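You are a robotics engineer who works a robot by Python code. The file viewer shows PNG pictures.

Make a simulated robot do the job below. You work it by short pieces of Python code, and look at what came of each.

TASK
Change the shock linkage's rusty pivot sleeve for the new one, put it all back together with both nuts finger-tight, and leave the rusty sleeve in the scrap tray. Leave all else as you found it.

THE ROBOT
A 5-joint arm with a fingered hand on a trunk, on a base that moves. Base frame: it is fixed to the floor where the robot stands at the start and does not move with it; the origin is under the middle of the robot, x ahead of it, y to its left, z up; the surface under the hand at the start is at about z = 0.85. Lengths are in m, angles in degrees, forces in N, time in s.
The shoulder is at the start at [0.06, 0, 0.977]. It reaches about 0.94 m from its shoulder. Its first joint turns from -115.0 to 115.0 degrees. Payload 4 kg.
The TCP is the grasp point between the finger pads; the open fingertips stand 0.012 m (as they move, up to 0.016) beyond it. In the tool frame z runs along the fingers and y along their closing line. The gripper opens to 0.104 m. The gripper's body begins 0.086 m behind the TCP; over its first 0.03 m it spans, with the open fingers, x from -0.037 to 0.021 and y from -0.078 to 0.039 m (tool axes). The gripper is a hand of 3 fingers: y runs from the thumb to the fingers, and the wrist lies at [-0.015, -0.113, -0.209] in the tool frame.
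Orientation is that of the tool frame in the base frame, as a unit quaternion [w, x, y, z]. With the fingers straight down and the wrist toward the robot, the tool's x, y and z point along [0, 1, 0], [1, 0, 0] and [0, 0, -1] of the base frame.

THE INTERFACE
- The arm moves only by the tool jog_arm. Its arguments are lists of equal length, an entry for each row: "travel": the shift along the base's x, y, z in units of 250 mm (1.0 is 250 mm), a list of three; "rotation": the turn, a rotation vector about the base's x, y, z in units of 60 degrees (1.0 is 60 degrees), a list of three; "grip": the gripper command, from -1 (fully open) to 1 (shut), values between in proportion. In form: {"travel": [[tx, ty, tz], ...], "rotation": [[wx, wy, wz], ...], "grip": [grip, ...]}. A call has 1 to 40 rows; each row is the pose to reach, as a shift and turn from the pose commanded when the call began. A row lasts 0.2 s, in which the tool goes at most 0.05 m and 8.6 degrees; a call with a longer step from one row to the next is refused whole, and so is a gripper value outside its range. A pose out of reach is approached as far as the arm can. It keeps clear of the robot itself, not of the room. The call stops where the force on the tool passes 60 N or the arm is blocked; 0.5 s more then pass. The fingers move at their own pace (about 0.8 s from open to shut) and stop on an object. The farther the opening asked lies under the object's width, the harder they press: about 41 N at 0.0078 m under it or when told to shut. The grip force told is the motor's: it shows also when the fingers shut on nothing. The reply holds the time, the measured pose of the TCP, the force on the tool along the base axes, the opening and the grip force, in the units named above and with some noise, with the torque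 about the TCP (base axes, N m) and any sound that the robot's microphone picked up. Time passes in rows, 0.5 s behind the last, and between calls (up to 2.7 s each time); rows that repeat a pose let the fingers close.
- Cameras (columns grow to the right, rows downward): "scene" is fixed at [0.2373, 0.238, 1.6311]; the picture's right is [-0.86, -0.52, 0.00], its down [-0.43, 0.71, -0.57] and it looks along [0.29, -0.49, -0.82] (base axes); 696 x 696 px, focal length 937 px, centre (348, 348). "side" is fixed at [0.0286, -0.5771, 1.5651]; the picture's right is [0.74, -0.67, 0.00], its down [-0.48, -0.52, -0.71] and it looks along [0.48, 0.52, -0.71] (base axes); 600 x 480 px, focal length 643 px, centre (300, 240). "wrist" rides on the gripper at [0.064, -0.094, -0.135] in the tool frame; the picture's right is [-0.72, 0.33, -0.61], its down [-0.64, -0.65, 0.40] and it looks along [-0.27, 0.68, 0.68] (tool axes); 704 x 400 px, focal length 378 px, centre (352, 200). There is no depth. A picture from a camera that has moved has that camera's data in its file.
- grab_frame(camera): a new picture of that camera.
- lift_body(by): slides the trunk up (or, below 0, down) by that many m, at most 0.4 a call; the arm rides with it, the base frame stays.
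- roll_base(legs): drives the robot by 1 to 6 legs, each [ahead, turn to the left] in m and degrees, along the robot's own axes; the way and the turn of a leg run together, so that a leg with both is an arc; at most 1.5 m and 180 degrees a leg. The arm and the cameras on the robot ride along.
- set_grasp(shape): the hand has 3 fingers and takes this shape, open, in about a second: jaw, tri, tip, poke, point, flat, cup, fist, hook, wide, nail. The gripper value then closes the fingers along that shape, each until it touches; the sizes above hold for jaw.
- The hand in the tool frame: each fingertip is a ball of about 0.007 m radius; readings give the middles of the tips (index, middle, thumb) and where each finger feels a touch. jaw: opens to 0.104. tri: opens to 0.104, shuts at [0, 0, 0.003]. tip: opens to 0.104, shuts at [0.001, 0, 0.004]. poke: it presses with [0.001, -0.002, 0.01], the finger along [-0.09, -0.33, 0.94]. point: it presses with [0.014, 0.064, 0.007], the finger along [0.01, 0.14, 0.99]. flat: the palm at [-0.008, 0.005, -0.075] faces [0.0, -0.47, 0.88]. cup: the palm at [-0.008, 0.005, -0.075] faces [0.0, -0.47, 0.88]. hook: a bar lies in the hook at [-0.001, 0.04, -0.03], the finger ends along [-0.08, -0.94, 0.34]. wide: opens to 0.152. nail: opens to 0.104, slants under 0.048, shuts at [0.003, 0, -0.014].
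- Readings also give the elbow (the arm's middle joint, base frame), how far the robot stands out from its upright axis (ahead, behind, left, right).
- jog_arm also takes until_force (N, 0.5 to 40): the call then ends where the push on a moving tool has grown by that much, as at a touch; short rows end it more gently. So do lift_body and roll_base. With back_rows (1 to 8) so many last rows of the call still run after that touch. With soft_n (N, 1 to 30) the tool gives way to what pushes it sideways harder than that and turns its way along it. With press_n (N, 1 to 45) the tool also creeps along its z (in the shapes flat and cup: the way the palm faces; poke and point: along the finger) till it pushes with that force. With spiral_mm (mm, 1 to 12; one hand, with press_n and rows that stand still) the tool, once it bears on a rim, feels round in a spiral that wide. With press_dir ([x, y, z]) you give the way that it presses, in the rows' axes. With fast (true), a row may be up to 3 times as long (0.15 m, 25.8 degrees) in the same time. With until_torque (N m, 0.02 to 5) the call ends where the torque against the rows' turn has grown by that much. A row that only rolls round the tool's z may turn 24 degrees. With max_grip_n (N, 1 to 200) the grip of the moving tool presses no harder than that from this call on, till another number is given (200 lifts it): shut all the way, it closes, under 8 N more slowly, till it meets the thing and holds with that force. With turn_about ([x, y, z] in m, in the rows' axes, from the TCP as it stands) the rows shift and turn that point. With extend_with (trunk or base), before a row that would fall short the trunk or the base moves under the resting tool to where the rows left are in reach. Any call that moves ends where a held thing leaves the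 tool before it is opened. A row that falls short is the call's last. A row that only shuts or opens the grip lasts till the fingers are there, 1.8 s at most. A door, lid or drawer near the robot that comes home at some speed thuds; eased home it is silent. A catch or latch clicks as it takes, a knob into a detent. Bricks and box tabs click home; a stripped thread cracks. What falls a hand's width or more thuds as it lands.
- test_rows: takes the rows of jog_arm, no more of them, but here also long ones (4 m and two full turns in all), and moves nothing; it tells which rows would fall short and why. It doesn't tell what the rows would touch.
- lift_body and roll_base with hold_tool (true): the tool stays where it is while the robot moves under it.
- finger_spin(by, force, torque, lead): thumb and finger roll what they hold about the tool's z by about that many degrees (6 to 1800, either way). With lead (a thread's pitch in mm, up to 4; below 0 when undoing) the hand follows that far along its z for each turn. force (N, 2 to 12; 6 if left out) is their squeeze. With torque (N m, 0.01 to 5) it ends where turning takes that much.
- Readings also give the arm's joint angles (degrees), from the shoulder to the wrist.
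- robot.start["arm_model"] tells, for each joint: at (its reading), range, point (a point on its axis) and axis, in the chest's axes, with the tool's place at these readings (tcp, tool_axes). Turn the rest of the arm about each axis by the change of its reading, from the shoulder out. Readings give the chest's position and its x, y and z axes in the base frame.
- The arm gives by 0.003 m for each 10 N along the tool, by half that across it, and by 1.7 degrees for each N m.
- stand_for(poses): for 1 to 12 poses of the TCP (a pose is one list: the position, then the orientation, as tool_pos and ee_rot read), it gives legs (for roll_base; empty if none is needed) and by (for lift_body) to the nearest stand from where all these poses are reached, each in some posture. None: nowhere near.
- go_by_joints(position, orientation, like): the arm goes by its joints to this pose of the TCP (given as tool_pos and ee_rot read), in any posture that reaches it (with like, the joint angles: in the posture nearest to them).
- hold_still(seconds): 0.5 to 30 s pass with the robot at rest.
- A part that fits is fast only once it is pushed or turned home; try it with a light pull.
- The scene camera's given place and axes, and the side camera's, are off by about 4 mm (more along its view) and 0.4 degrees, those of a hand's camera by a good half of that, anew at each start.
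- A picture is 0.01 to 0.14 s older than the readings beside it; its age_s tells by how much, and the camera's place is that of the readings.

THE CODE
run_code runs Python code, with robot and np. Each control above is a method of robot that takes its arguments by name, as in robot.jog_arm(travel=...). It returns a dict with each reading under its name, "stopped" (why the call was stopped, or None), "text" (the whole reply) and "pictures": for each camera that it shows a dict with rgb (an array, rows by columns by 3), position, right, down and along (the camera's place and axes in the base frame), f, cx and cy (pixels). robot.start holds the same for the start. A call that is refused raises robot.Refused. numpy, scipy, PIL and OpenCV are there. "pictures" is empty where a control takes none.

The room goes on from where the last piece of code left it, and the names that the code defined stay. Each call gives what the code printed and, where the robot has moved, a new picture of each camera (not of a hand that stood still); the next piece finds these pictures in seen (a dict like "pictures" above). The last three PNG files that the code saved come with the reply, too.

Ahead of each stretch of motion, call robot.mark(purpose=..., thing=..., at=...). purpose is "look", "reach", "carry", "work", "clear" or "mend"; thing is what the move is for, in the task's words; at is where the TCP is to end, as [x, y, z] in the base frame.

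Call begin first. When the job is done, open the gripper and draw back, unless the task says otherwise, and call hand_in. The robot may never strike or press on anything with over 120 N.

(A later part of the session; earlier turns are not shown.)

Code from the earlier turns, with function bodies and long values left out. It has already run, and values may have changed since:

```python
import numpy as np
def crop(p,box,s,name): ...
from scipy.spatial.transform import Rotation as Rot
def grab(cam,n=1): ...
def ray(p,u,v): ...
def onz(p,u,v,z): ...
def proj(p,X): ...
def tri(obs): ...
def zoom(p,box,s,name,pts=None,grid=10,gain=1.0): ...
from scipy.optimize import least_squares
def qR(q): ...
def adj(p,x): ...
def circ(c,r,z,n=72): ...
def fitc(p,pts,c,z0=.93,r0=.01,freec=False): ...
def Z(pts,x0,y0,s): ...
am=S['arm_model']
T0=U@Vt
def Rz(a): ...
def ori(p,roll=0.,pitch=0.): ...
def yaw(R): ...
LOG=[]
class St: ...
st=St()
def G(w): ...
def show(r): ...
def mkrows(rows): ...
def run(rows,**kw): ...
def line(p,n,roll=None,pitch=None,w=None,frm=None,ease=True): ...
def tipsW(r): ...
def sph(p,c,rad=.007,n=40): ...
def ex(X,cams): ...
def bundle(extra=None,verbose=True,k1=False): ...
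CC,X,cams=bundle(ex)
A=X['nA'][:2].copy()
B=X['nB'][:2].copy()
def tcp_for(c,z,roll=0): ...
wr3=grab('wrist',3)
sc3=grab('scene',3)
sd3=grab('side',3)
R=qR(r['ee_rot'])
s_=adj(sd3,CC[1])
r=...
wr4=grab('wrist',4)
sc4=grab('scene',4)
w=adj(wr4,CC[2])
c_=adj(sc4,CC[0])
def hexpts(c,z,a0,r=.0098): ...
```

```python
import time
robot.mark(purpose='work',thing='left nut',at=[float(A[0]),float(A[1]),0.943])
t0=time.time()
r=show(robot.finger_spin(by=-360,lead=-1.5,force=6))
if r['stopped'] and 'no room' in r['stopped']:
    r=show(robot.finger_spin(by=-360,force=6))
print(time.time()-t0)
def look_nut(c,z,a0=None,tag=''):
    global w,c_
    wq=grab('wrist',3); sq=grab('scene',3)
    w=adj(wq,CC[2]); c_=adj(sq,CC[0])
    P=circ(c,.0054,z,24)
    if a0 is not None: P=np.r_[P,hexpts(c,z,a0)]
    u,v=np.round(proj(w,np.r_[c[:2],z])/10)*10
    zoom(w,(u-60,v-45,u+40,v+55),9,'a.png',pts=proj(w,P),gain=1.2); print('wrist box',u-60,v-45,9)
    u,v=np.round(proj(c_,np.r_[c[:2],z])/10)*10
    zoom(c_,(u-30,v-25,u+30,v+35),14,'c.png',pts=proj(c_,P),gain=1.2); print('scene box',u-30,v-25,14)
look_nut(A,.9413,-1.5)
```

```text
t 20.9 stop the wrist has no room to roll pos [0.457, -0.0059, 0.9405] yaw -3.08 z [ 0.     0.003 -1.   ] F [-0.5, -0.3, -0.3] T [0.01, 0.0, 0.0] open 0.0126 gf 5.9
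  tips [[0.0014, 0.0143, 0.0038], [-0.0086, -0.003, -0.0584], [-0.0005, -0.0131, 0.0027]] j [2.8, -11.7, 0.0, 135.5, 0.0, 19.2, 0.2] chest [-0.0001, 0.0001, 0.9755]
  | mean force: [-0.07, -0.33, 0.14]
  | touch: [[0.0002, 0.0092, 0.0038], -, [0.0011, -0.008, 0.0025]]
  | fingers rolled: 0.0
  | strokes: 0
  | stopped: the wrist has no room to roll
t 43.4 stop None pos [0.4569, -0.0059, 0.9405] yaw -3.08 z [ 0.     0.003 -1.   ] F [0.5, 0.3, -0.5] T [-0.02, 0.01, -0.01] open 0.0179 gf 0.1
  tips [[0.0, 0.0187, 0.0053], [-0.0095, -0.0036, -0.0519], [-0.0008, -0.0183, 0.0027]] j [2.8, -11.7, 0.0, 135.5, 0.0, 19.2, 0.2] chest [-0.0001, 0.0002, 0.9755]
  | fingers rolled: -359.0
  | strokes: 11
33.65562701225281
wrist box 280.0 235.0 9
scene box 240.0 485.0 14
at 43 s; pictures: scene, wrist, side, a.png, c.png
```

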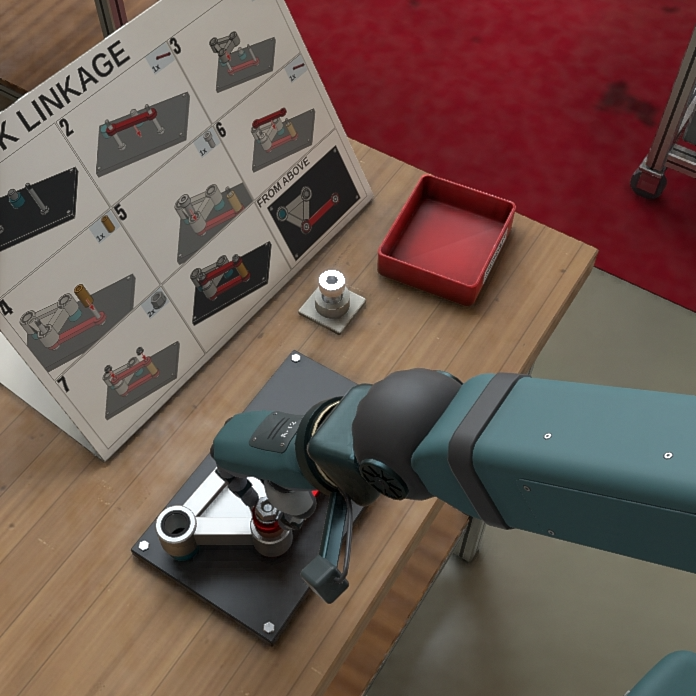

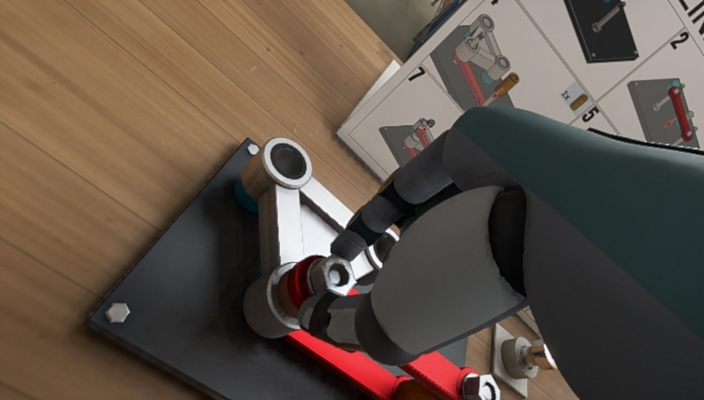

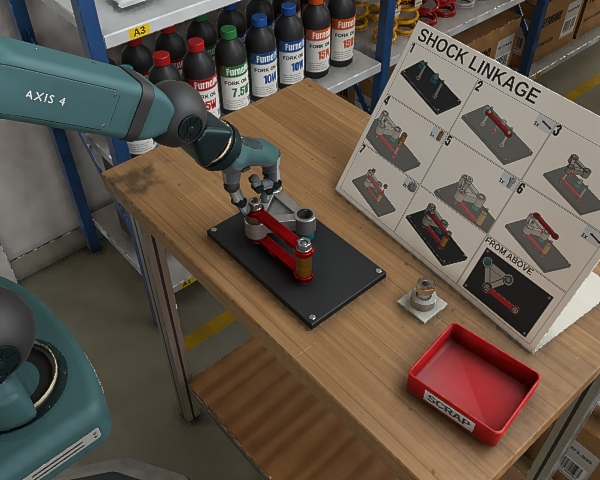

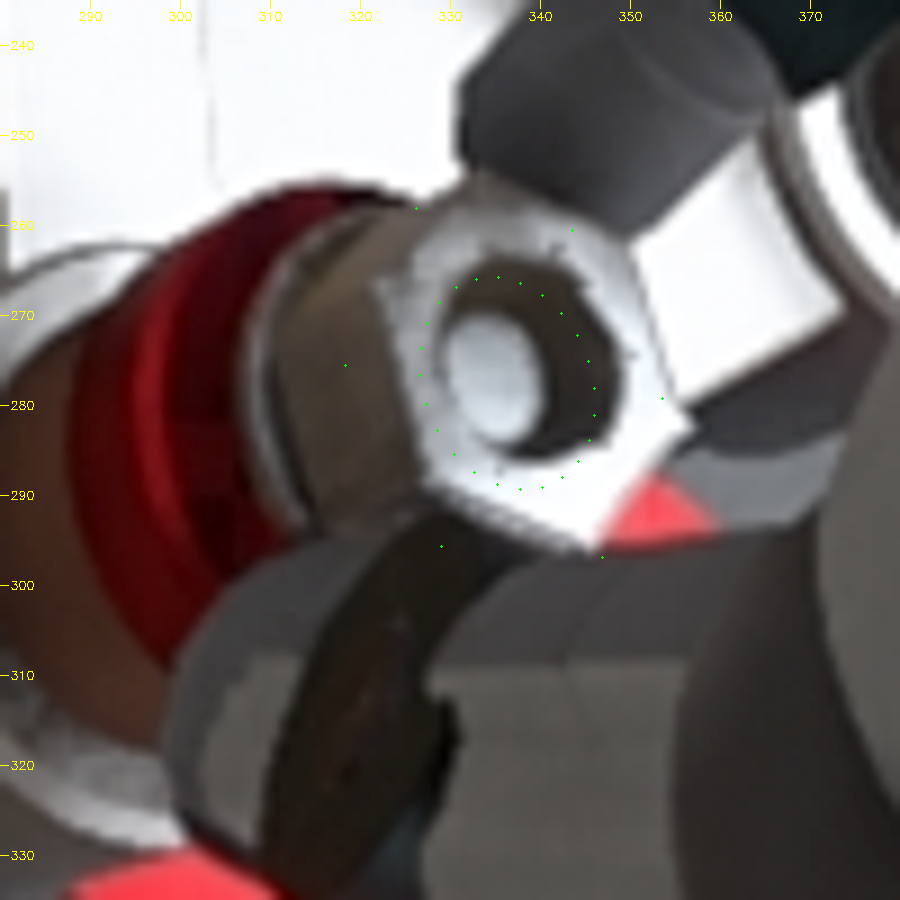

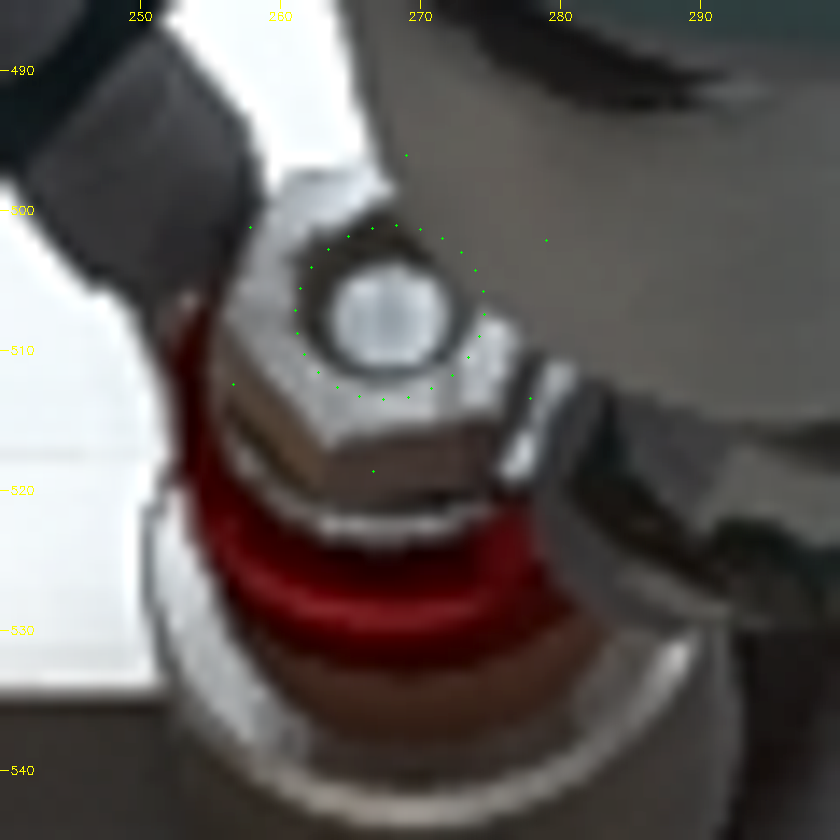

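```python
robot.mark(purpose='work',thing='left nut',at=[float(A[0]),float(A[1]),0.9445])
st.w=0.018
r=run([(st.p+[0,0,0.003],0,0,0.018)])
r=show(robot.finger_spin(by=-380,force=6))
look_nut(A,.945,-1.5)
```

```text
t 44.1 stop None pos [0.4558, -0.0047, 0.945] yaw -3.08 z [ 0.     0.003 -1.   ] F [0.4, 0.2, -0.6] T [-0.03, 0.03, 0.01] open 0.0147 gf 0.2
  tips [[0.0002, 0.0159, 0.0052], [-0.0094, -0.0033, -0.0472], [-0.0002, -0.017, 0.0032]] j [2.8, -12.0, 0.0, 135.2, 0.0, 19.8, 0.2] chest [-0.0, 0.0002, 0.9755]
  | touch: [[-0.0027, 0.01, 0.0058], -, -]
  | joints allow a turn about the tool's z of: [0.0, 0.0]
t 70.4 stop None pos [0.4556, -0.0047, 0.945] yaw -3.08 z [ 0.     0.003 -1.   ] F [0.6, -0.6, 0.1] T [-0.01, 0.0, 0.01] open 0.0212 gf 0.0
  tips [[0.0005, 0.0196, 0.0033], [-0.0085, -0.0033, -0.0502], [-0.001, -0.0179, 0.0029]] j [2.8, -12.0, 0.0, 135.2, 0.0, 19.8, 0.2] chest [-0.0001, 0.0002, 0.9755]
  | mean force: [0.66, -0.04, 0.2]
  | fingers rolled: -380.0
  | strokes: 12
wrist box 280.0 235.0 9
scene box 240.0 485.0 14
at 70 s; pictures: scene, wrist, side, a.png, c.png
```

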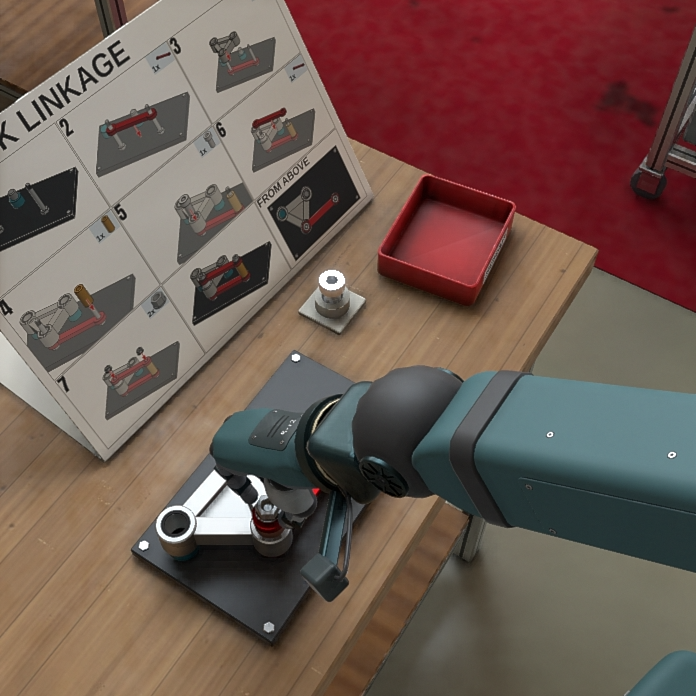

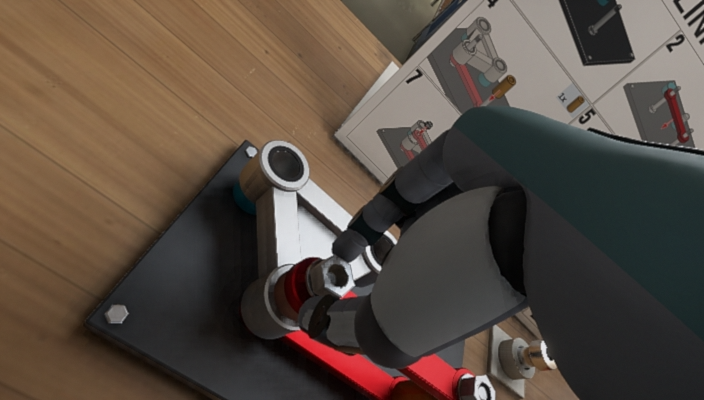

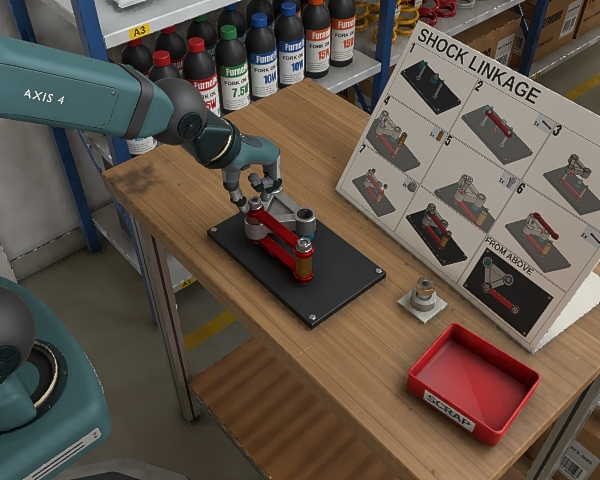

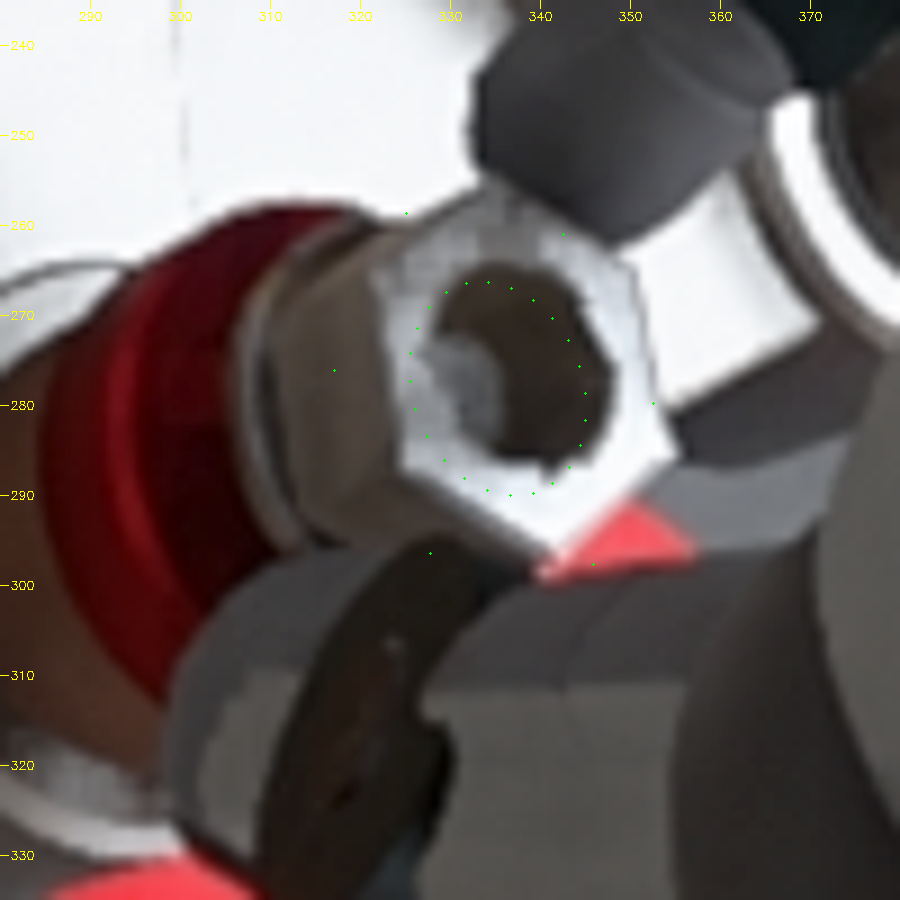

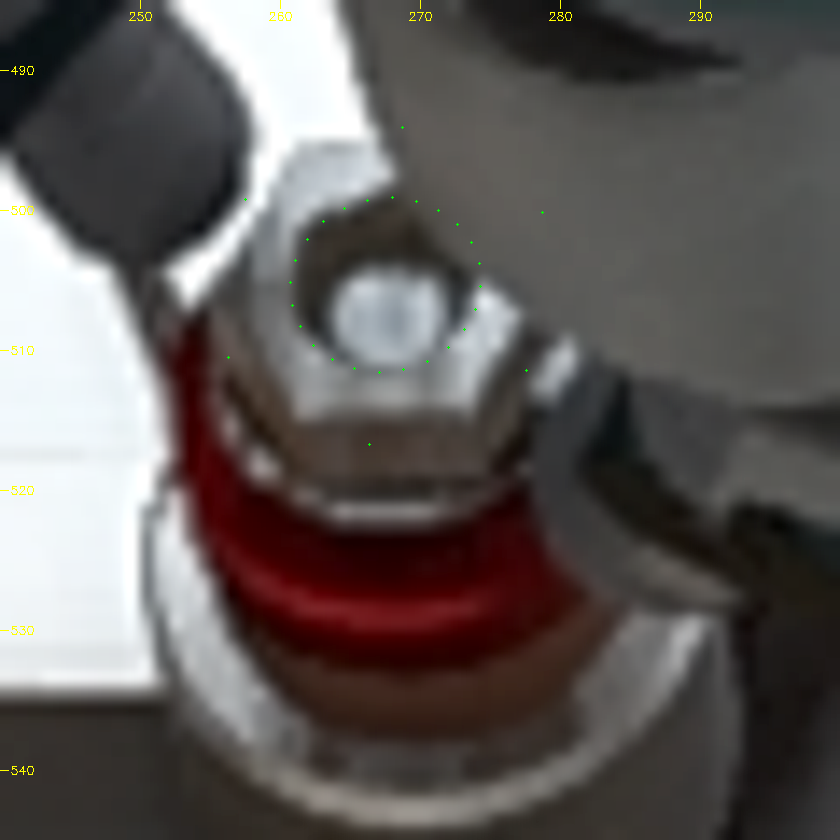

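```python
def pull(dz=0.002,n=6):
    p=st.p.copy()
    rows=[(p,0,0,0.0)]+[(p+[0,0,dz],0,0,0.0)]*3
    r=run(rows,max_grip_n=n)
    return r
robot.mark(purpose='work',thing='left nut',at=[float(A[0]),float(A[1]),0.9465])
r=pull()
print(r.keys())
```

```text
t 71.9 stop None pos [0.4582, -0.0041, 0.9451] yaw -3.08 z [ 0.     0.003 -1.   ] F [-0.1, -0.6, -4.4] T [-0.02, 0.02, -0.01] open 0.0119 gf 6.1
  tips [[0.0013, 0.0134, 0.0037], [-0.0083, -0.0026, -0.0539], [-0.0002, -0.0143, 0.0022]] j [2.8, -12.0, 0.0, 135.0, 0.0, 20.0, 0.2] chest [0.0002, 0.0001, 0.9755]
  | mean force: [1.12, -0.27, -3.9]
  | touch: [[-0.0001, 0.0086, 0.0037], -, [0.0006, -0.0079, 0.0031]]
  | joints allow a turn about the tool's z of: [0.0, 0.0]
dict_keys(['stopped', 'text', 'time_s', 'tool_pos', 'ee_rot', 'ft_force', 'mean force', 'ft_torque', 'opening', 'grasp_force', 'shape', 'fingertips', 'touch', 'joint angles', 'elbow', "joints allow a turn about the tool's z of", 'trunk travel left (down, up)', 'robot x, y, heading', 'stands out', 'chest position', 'chest axes', 'pictures'])
at 72 s; pictures: scene, wrist, side
```

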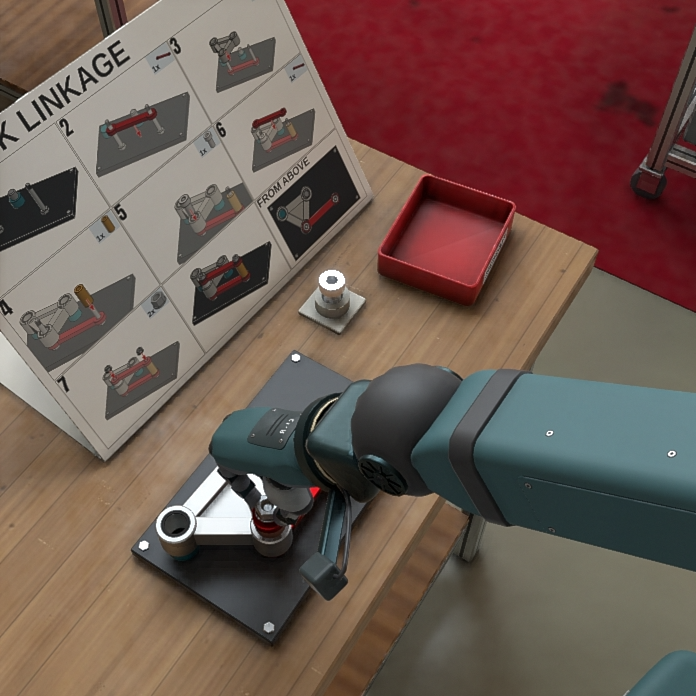

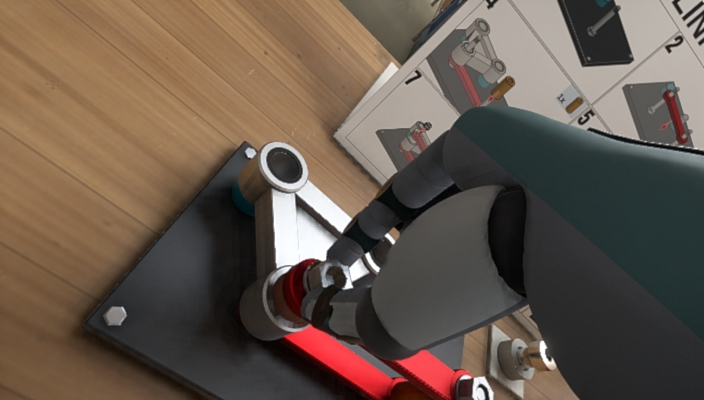

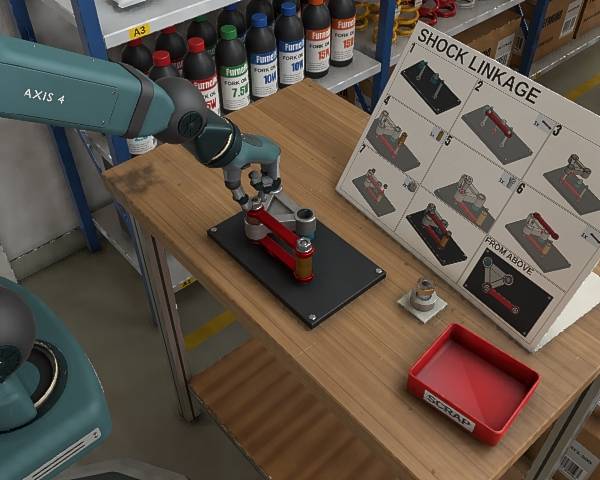

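```python
r=show(robot.finger_spin(by=-300,force=6))
look_nut(A,.947,-1.5)
```

```text
t 88.5 stop None pos [0.4572, -0.0035, 0.9463] yaw -3.08 z [ 0.     0.003 -1.   ] F [-0.2, -0.6, -0.1] T [0.03, 0.01, 0.0] open 0.0236 gf 0.1
  tips [[0.0037, 0.018, 0.0042], [-0.0086, -0.0035, -0.047], [-0.0018, -0.0192, 0.0034]] j [2.8, -12.2, 0.0, 134.9, 0.0, 20.2, 0.2] chest [-0.0001, 0.0002, 0.9755]
  | fingers rolled: -298.0
  | strokes: 8
wrist box 280.0 235.0 9
scene box 240.0 475.0 14
at 89 s; pictures: scene, wrist, side, a.png, c.png
```

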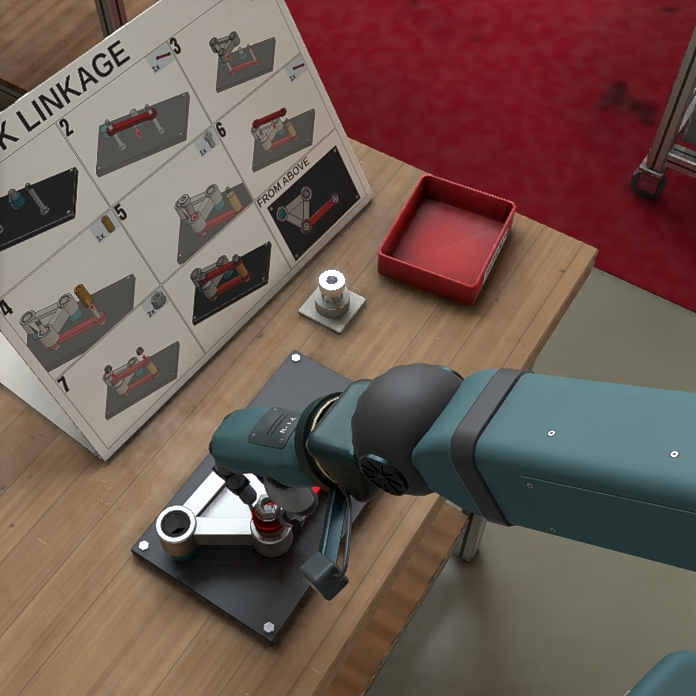

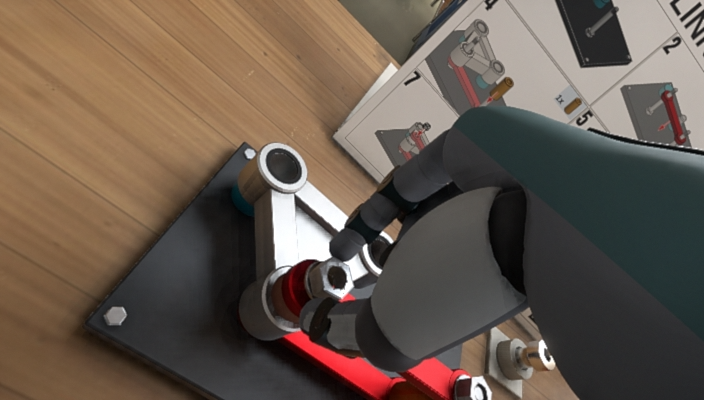

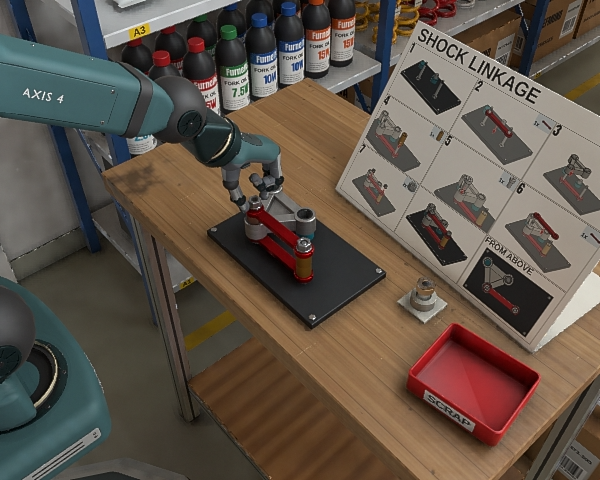

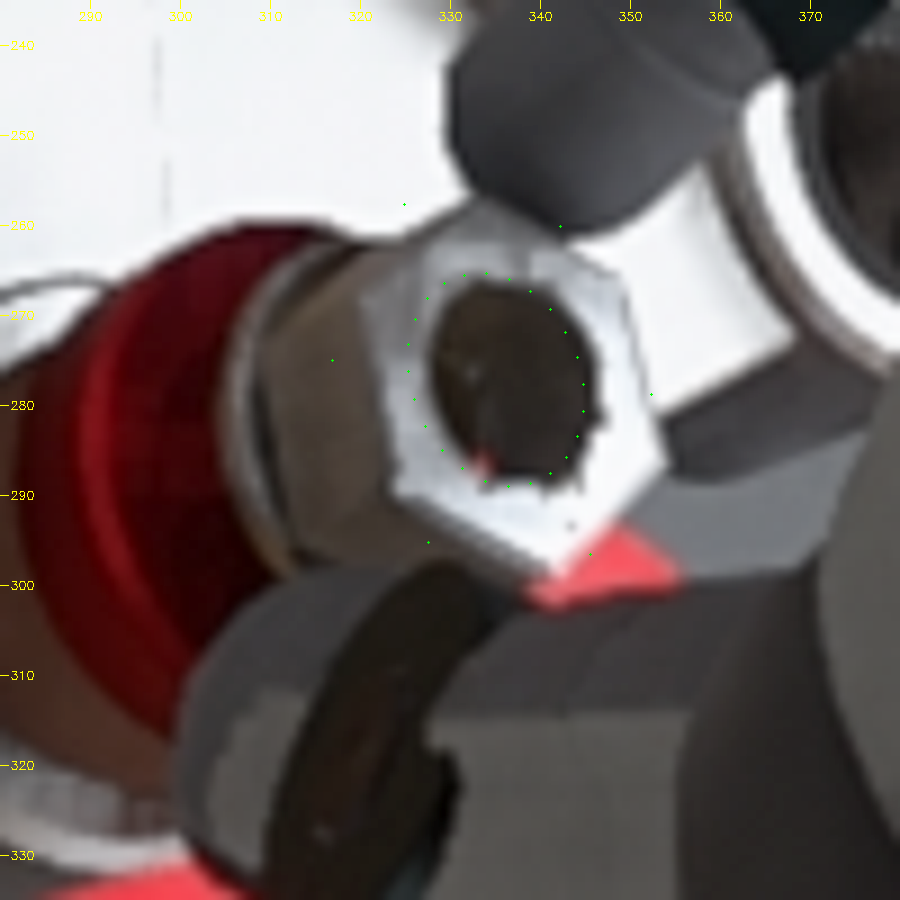

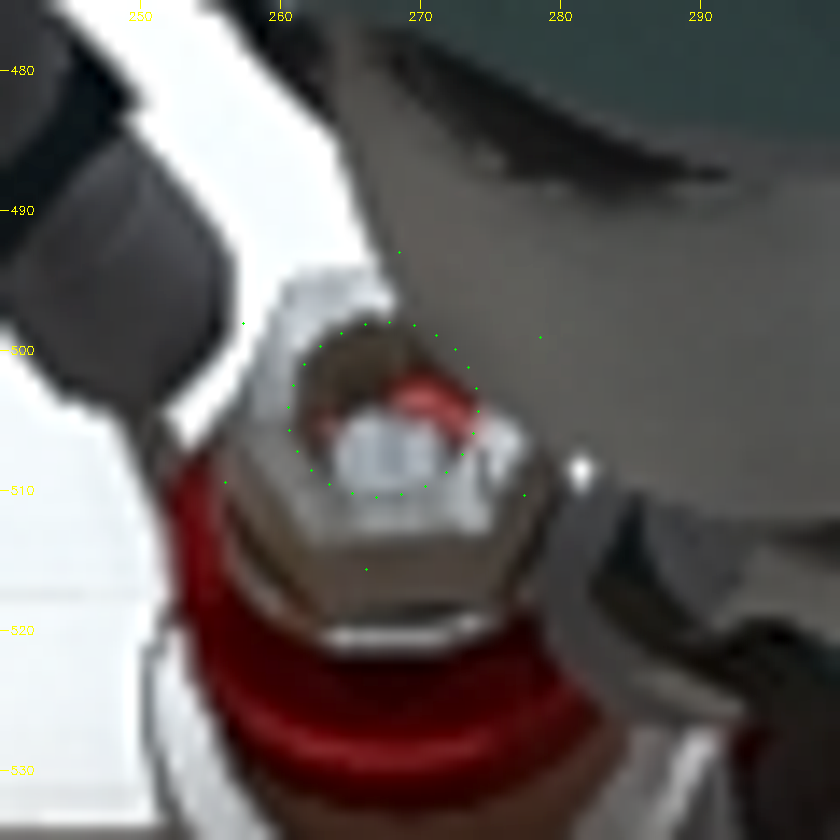

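```python
robot.mark(purpose='work',thing='left nut',at=[float(A[0]),float(A[1]),0.9485])
r=pull(0.0018)
print(st.p)
```

```text
t 90.4 stop None pos [0.4563, -0.005, 0.9469] yaw -3.08 z [ 0.     0.003 -1.   ] F [1.6, 0.3, -0.1] T [0.01, -0.01, 0.02] open 0.0124 gf 5.9
  tips [[0.0004, 0.0132, 0.0035], [-0.0074, -0.0027, -0.056], [-0.0003, -0.0141, 0.0029]] j [2.9, -12.2, 0.0, 134.9, 0.0, 20.3, 0.2] chest [0.0002, 0.0002, 0.9755]
  | mean force: [2.88, 0.06, -0.03]
  | touch: [[-0.0004, 0.0079, 0.0036], -, [0.0007, -0.0093, 0.0028]]
  | joints allow a turn about the tool's z of: [0.0, 0.0]
[ 0.457  -0.0037  0.9476]
at 90 s; pictures: scene, wrist, side
```

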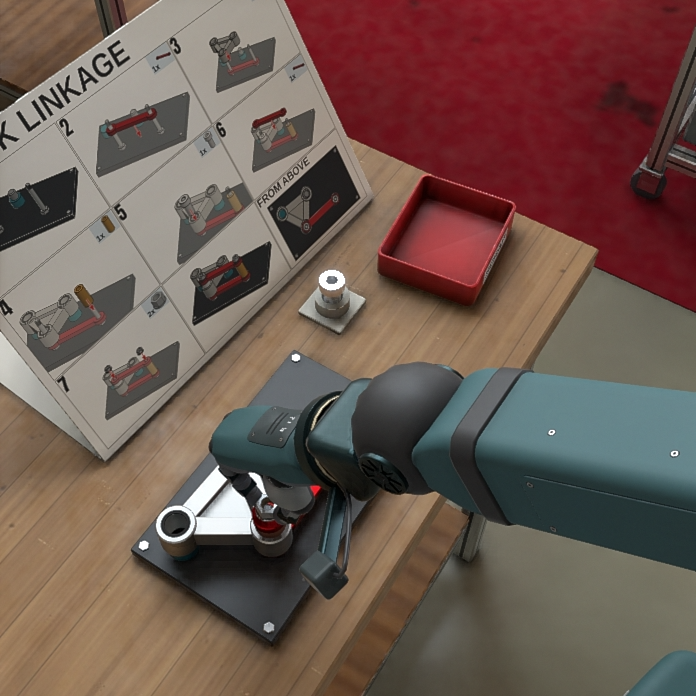

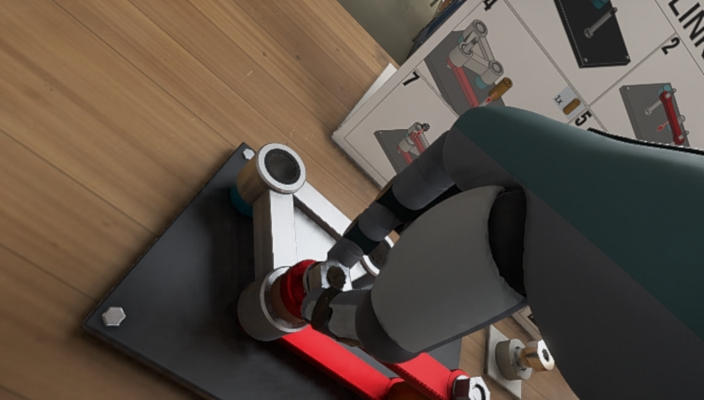

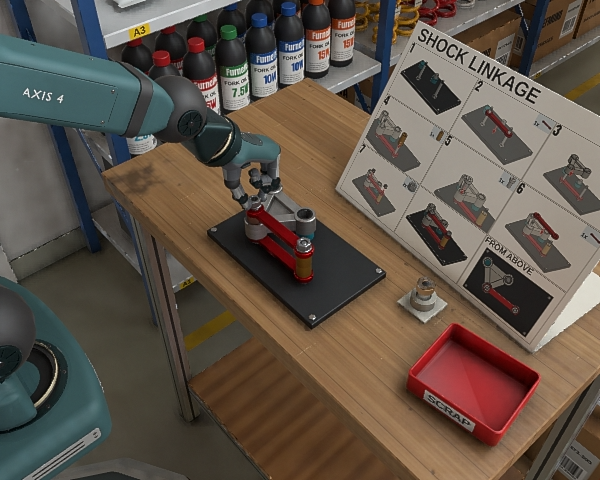

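```python
look_nut(A,.947,-1.5)
for q in LOG[-6:]:
    if q['pictures']: print(q['pictures']['wrist']['position'],q['tool_pos'])
print(w['position'])
```

```text
wrist box 270.0 235.0 9
scene box 240.0 475.0 14
[0.3694 0.0625 1.0814]
at 90 s; pictures: a.png, c.png
```

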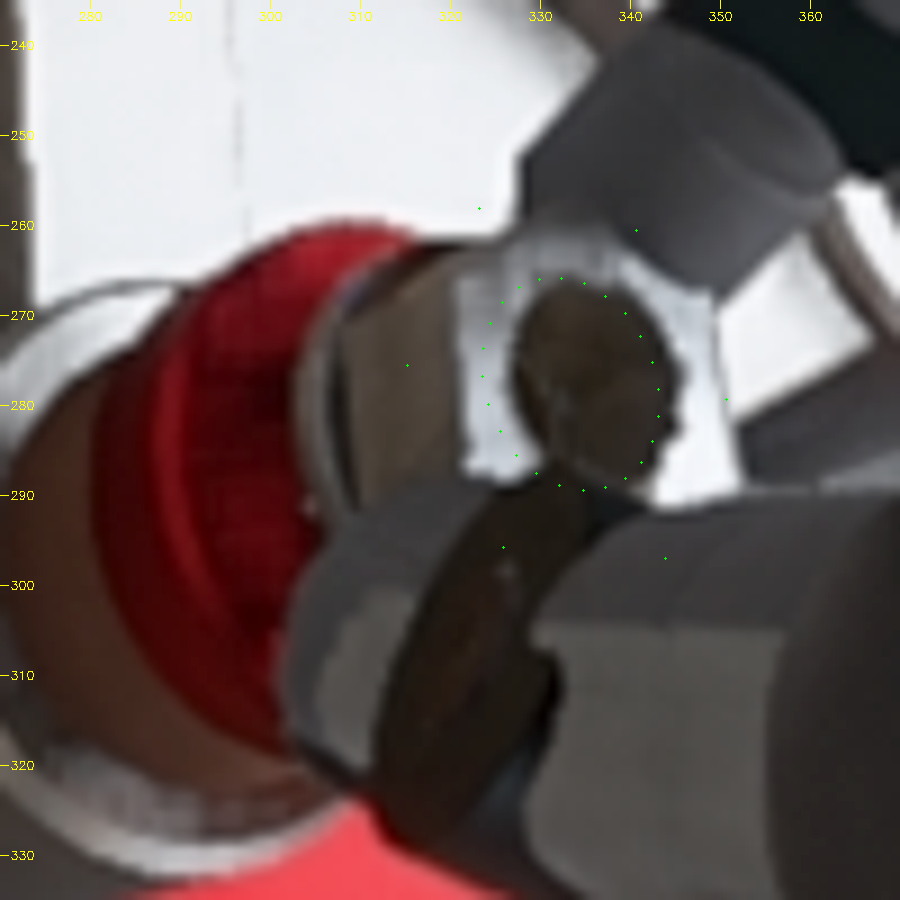

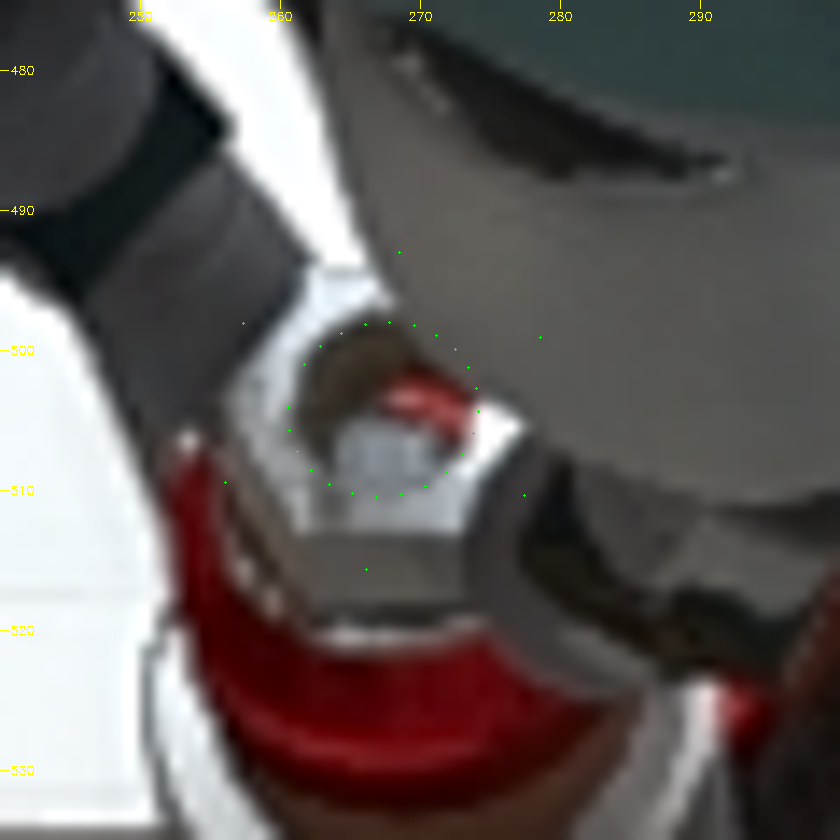

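```python
p=st.p+[0,0,0.0015]
r=run([(p,0,0,0.)]*3,max_grip_n=6)
```

```text
t 91.2 stop None pos [0.4583, -0.0046, 0.9484] yaw -3.08 z [ 0.     0.003 -1.   ] F [1.0, -0.7, 0.5] T [0.04, 0.05, 0.02] open 0.0125 gf 5.7
  tips [[0.0006, 0.0116, 0.0048], [-0.0076, -0.003, -0.0593], [-0.0002, -0.0145, 0.0025]] j [2.8, -12.5, 0.0, 134.7, 0.0, 20.7, 0.2] chest [-0.0001, 0.0002, 0.9755]
  | mean force: [0.36, -0.22, 0.52]
  | touch: [[0.0008, 0.0086, 0.0038], -, [0.0003, -0.009, 0.0027]]
  | joints allow a turn about the tool's z of: [0.0, 0.0]
at 91 s; pictures: scene, wrist, side
```

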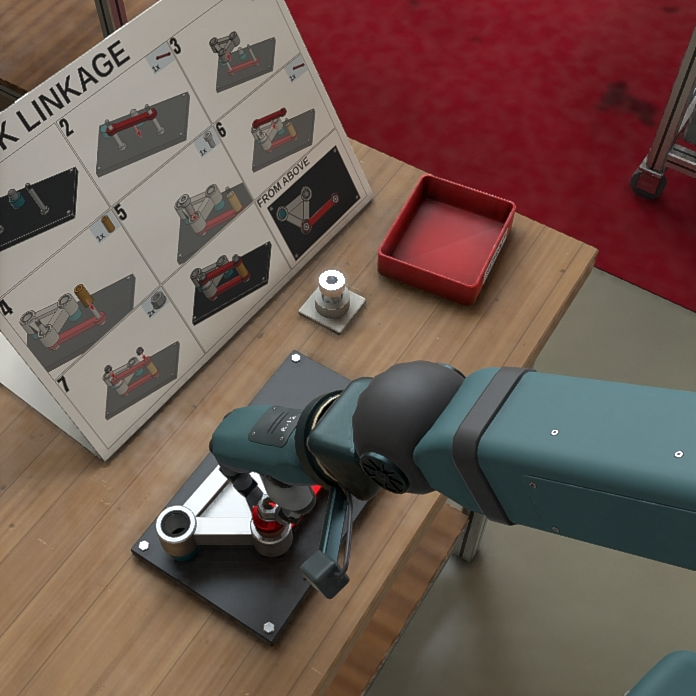

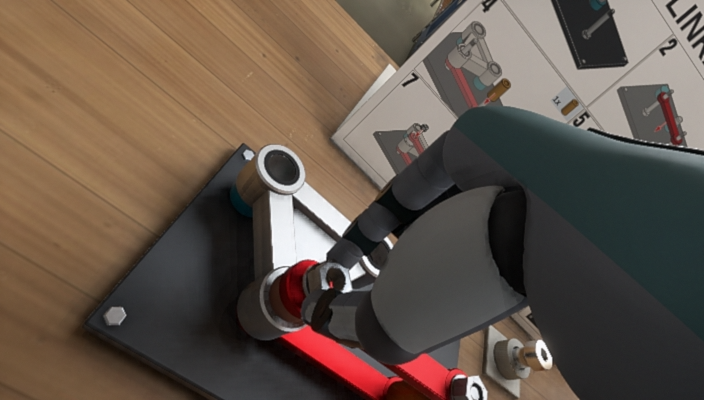

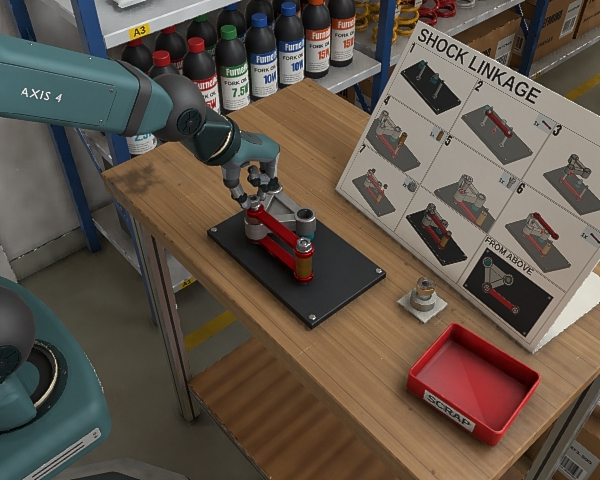

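```python
look_nut(A,.947,-1.5)
# joint-based forward kinematics, as a second reading of the TCP
def fk(r):
    q=np.radians(np.array(r['joint angles'])-np.array(am['at'])); P=np.array(am['tcp'],float); Rm=T0.copy()
    for i in reversed(range(7)):
        a=np.array(am['axis'][i],float)
        if np.linalg.norm(a)<.5: continue
        Q=Rot.from_rotvec(a/np.linalg.norm(a)*q[i]).as_matrix(); o=np.array(am['point'][i]); P=o+Q@(P-o); Rm=Q@Rm
    return P+np.array([0,0.0002,r['chest position'][2]]),Rm
for q in LOG: print(q['time_s'],q['tool_pos'],fk(q)[0])
print(st.p)
```

```text
wrist box 270.0 235.0 9
scene box 240.0 475.0 14
0.9 [0.4451, 0.0232, 0.995] [0.4455 0.0225 0.9945]
2.2 [0.4547, -0.005, 0.9666] [ 0.4545 -0.0046  0.9652]
2.8 [0.4547, -0.0054, 0.9667] [ 0.4544 -0.0053  0.9652]
3.3 [0.4547, -0.0053, 0.9667] [ 0.4544 -0.0053  0.9652]
6.3 [0.4567, -0.0061, 0.9405] [ 0.4571 -0.004   0.94  ]
8.9 [0.4566, -0.0061, 0.9404] [ 0.4571 -0.004   0.94  ]
17.8 [0.4569, -0.0059, 0.9405] [ 0.4571 -0.004   0.94  ]
20.9 [0.457, -0.0059, 0.9405] [ 0.4571 -0.004   0.94  ]
43.4 [0.4569, -0.0059, 0.9405] [ 0.4571 -0.004   0.94  ]
44.1 [0.4558, -0.0047, 0.945] [ 0.457  -0.004   0.9432]
70.4 [0.4556, -0.0047, 0.945] [ 0.457  -0.004   0.9432]
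71.9 [0.4582, -0.0041, 0.9451] [ 0.4576 -0.004   0.9443]
88.5 [0.4572, -0.0035, 0.9463] [ 0.4576 -0.004   0.946 ]
90.4 [0.4563, -0.005, 0.9469] [ 0.4572 -0.0047  0.9458]
91.2 [0.4583, -0.0046, 0.9484] [ 0.4572 -0.004   0.9486]
[ 0.457  -0.0037  0.9491]
at 91 s; pictures: a.png, c.png
```

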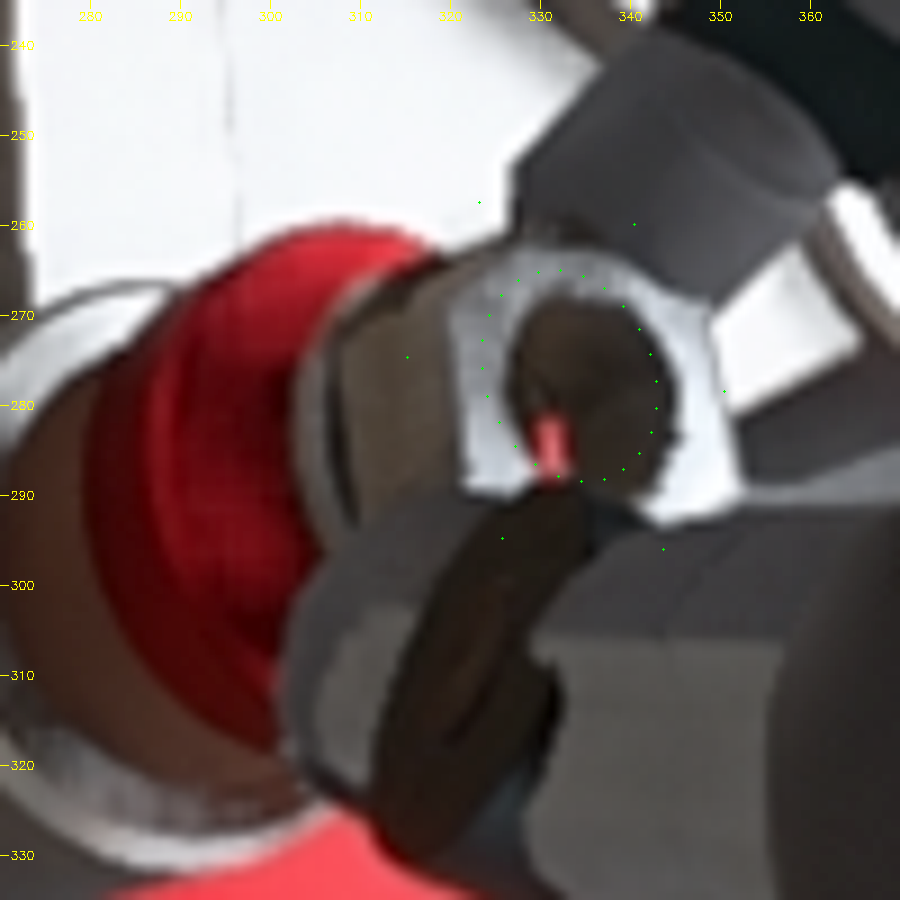

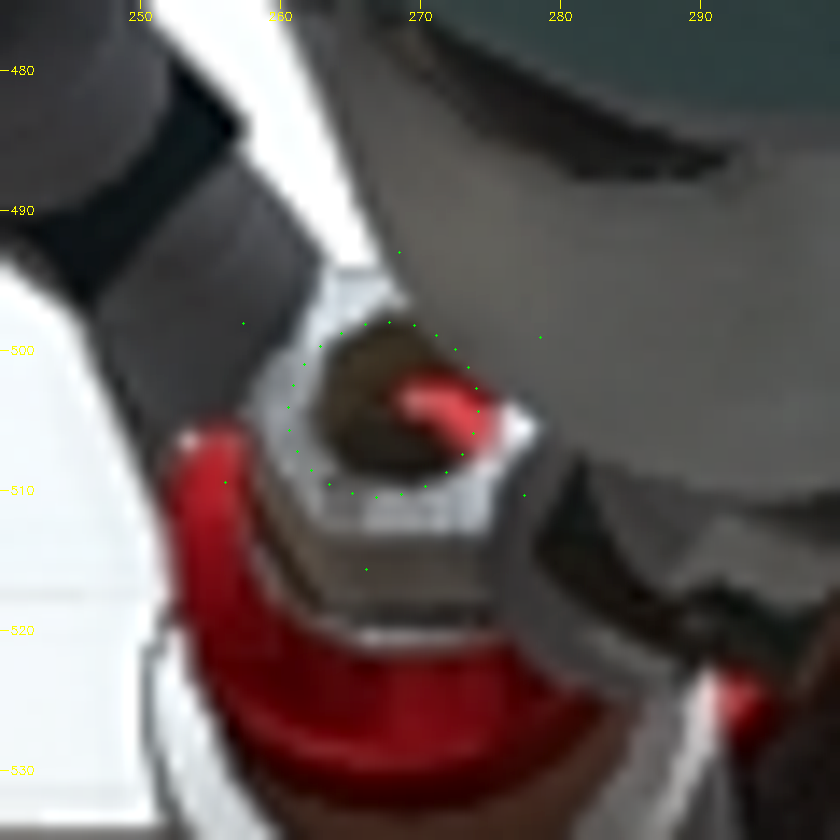

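```python
def path(wps,vmax=0.035,rad=0.02,amin=0.25):
    # wps: list of (p,roll,pitch,w); rounded corners, eased speed
    P=[np.r_[st.p,st.roll,st.pitch,st.w]]+[np.r_[p,ro,pi,w] for p,ro,pi,w in wps]
    D=[P[0]]
    for i in range(1,len(P)-1):
        l0=np.linalg.norm((P[i]-P[i-1])[:3]); l1=np.linalg.norm((P[i+1]-P[i])[:3])
        a=P[i]+(P[i-1]-P[i])*min(.5,rad/l0); b=P[i]+(P[i+1]-P[i])*min(.5,rad/l1)
        for t in np.linspace(0,1,12): D.append((1-t)**2*a+2*t*(1-t)*P[i]+t*t*b)
    D.append(P[-1]); D=np.array(D)
    s=np.r_[0,np.cumsum(np.linalg.norm(np.diff(D[:,:3],axis=0),axis=1)+1e-9)]
    n=max(2,int(np.ceil(s[-1]/vmax*(2-amin)))+1)
    t=np.arange(1,n+1)/n; u=amin*t+(1-amin)*(t*t*t*(10-15*t+6*t*t))
    Q=np.stack([np.interp(u*s[-1],s,D[:,k]) for k in range(6)],1)
    return [(q[:3],q[3],q[4],q[5]) for q in Q]
def resync(r,dz=0.0):
    st.p=0.65*(fk(r)[0]+[0,0.0002,0.0005])+0.35*np.array(r['tool_pos'])+[0,0,dz]; st.R=ori(st.p,st.roll,st.pitch); print('  resync',st.p)
def touch(dz,f=2,step=0.002,**kw):
    n=int(np.ceil(abs(dz)/step)); p0=st.p.copy()
    r=run([(p0+[0,0,dz*(i+1)/n],st.roll,st.pitch,st.w) for i in range(n)],until_force=f,**kw)
    if r['stopped']: resync(r)
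    return r
# plan of the link's grasp and resting place
M=(A+B)/2; ldir=(A-B)/np.linalg.norm(A-B); lyaw=np.degrees(np.arctan2(-ldir[0],ldir[1])); print('link normal',lyaw,np.linalg.norm(A-B))
def solve_link(p,yw):
    f=lambda x:[yaw(ori(p,x[0],x[1]))-yw,ori(p,x[0],x[1])[2,1]*57.3]
    return least_squares(f,[0,0]).x
LR,LP=solve_link(np.r_[M,.93],lyaw); print(LR,LP,ori(np.r_[M,.93],LR,LP))
Lp=np.array([0.455,0.155]); Rl=ori(np.r_[Lp,.87],LR,LP); d=Rz(np.radians(yaw(Rl)))@[0,1,0]
NA=Lp+0.055*d[:2]; NB=Lp-0.055*d[:2]; print(NA,NB)
robot.mark(purpose='carry',thing='left nut',at=[*NA.tolist(),0.865])
wp=[((*st.p[:2],0.972),0,0,0),((0.44,0.13,0.955),0,0,0),((*NA,0.905),0,0,0),((*NA,0.872),0,0,0)]
rows=path(wp); print(len(rows),robot.test_rows(**mkrows(rows))['text'])
r=run(rows,max_grip_n=7)
r=touch(-0.012,2)
```

```text
link normal -1.2872798425498768 0.110487097491165
-10.50407463345261 -0.4658659162545873 [[ 0.0223  0.9997 -0.0025]
 [ 0.9936 -0.0225 -0.1105]
 [-0.1106 -0.     -0.9939]]
[0.4286 0.2033] [0.4814 0.1067]
15 every row is in reach
fingertips at the last pose, as now bent (base frame): [[0.439, 0.208, 0.868], [0.43, 0.194, 0.931], [0.415, 0.196, 0.869]]
t 94.6 stop None pos [0.4302, 0.2031, 0.8707] yaw 26.91 z [-0.    -0.004 -1.   ] F [0.0, -0.5, -0.1] T [-0.01, -0.01, 0.03] open 0.0116 gf 6.9
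  tips [[0.0016, 0.0118, 0.0035], [-0.0085, -0.0017, -0.0591], [0.0006, -0.0155, 0.0027]] j [-26.6, 0.4, 0.0, 136.7, 0.0, 6.0, -0.3] chest [-0.0001, 0.0002, 0.9755]
  | touch: [[0.0005, 0.008, 0.0037], -, [0.001, -0.0092, 0.0024]]
  | joints allow a turn about the tool's z of: [0.0, 0.0]
t 96.4 stop stopped in row 6: the force on the tool changed by as much as was asked; the commanded pose now lies on the row's line, as far along as the tool got pos [0.4297, 0.2027, 0.8637] yaw 26.91 z [-0.    -0.004 -1.   ] F [-0.1, -0.1, 1.1] T [0.03, -0.01, -0.01] open 0.0118 gf 7.0
  tips [[0.0016, 0.0118, 0.0035], [-0.0085, -0.0017, -0.0591], [0.0006, -0.0155, 0.0027]] j [-26.7, 1.6, 0.0, 137.3, 0.0, 4.1, -0.3] chest [-0.0001, 0.0002, 0.9755]
  | touch: [[0.0013, 0.0086, 0.0052], -, [0.001, -0.0091, 0.0021]]
  | joints allow a turn about the tool's z of: [0.0, 0.0]
  | stopped in row 6: the force on the tool changed by as much as was asked; the commanded pose now lies on the row's line, as far along as the tool got
  resync [0.4298 0.2029 0.8628]
at 96 s; pictures: scene, wrist, side
```

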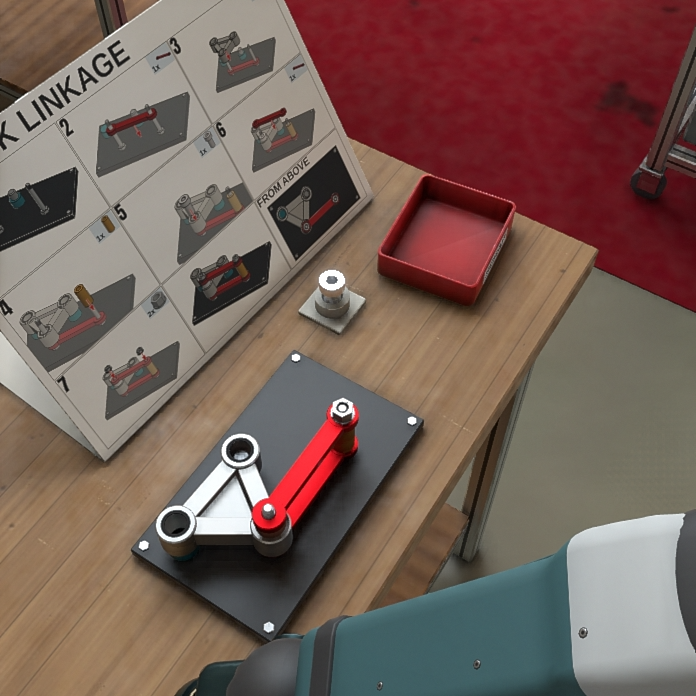

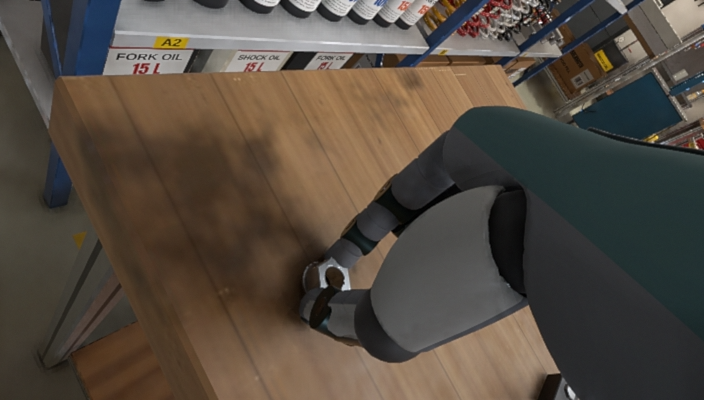

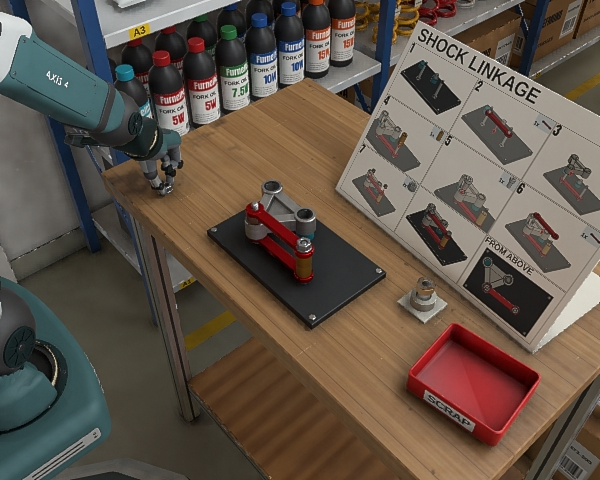

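```python
pNA=st.p.copy()
sc5=grab('scene',6); sd5=grab('side',6); wr5=grab('wrist',3)
zoom(sc5,(210,385,380,565),6,'a.png')
zoom(sd5,(235,185,295,245),15,'b.png',gain=1.2)
zoom(sc5,(315,385,375,460),14,'c.png')
```

```text
at 96 s; pictures: a.png, b.png, c.png
```

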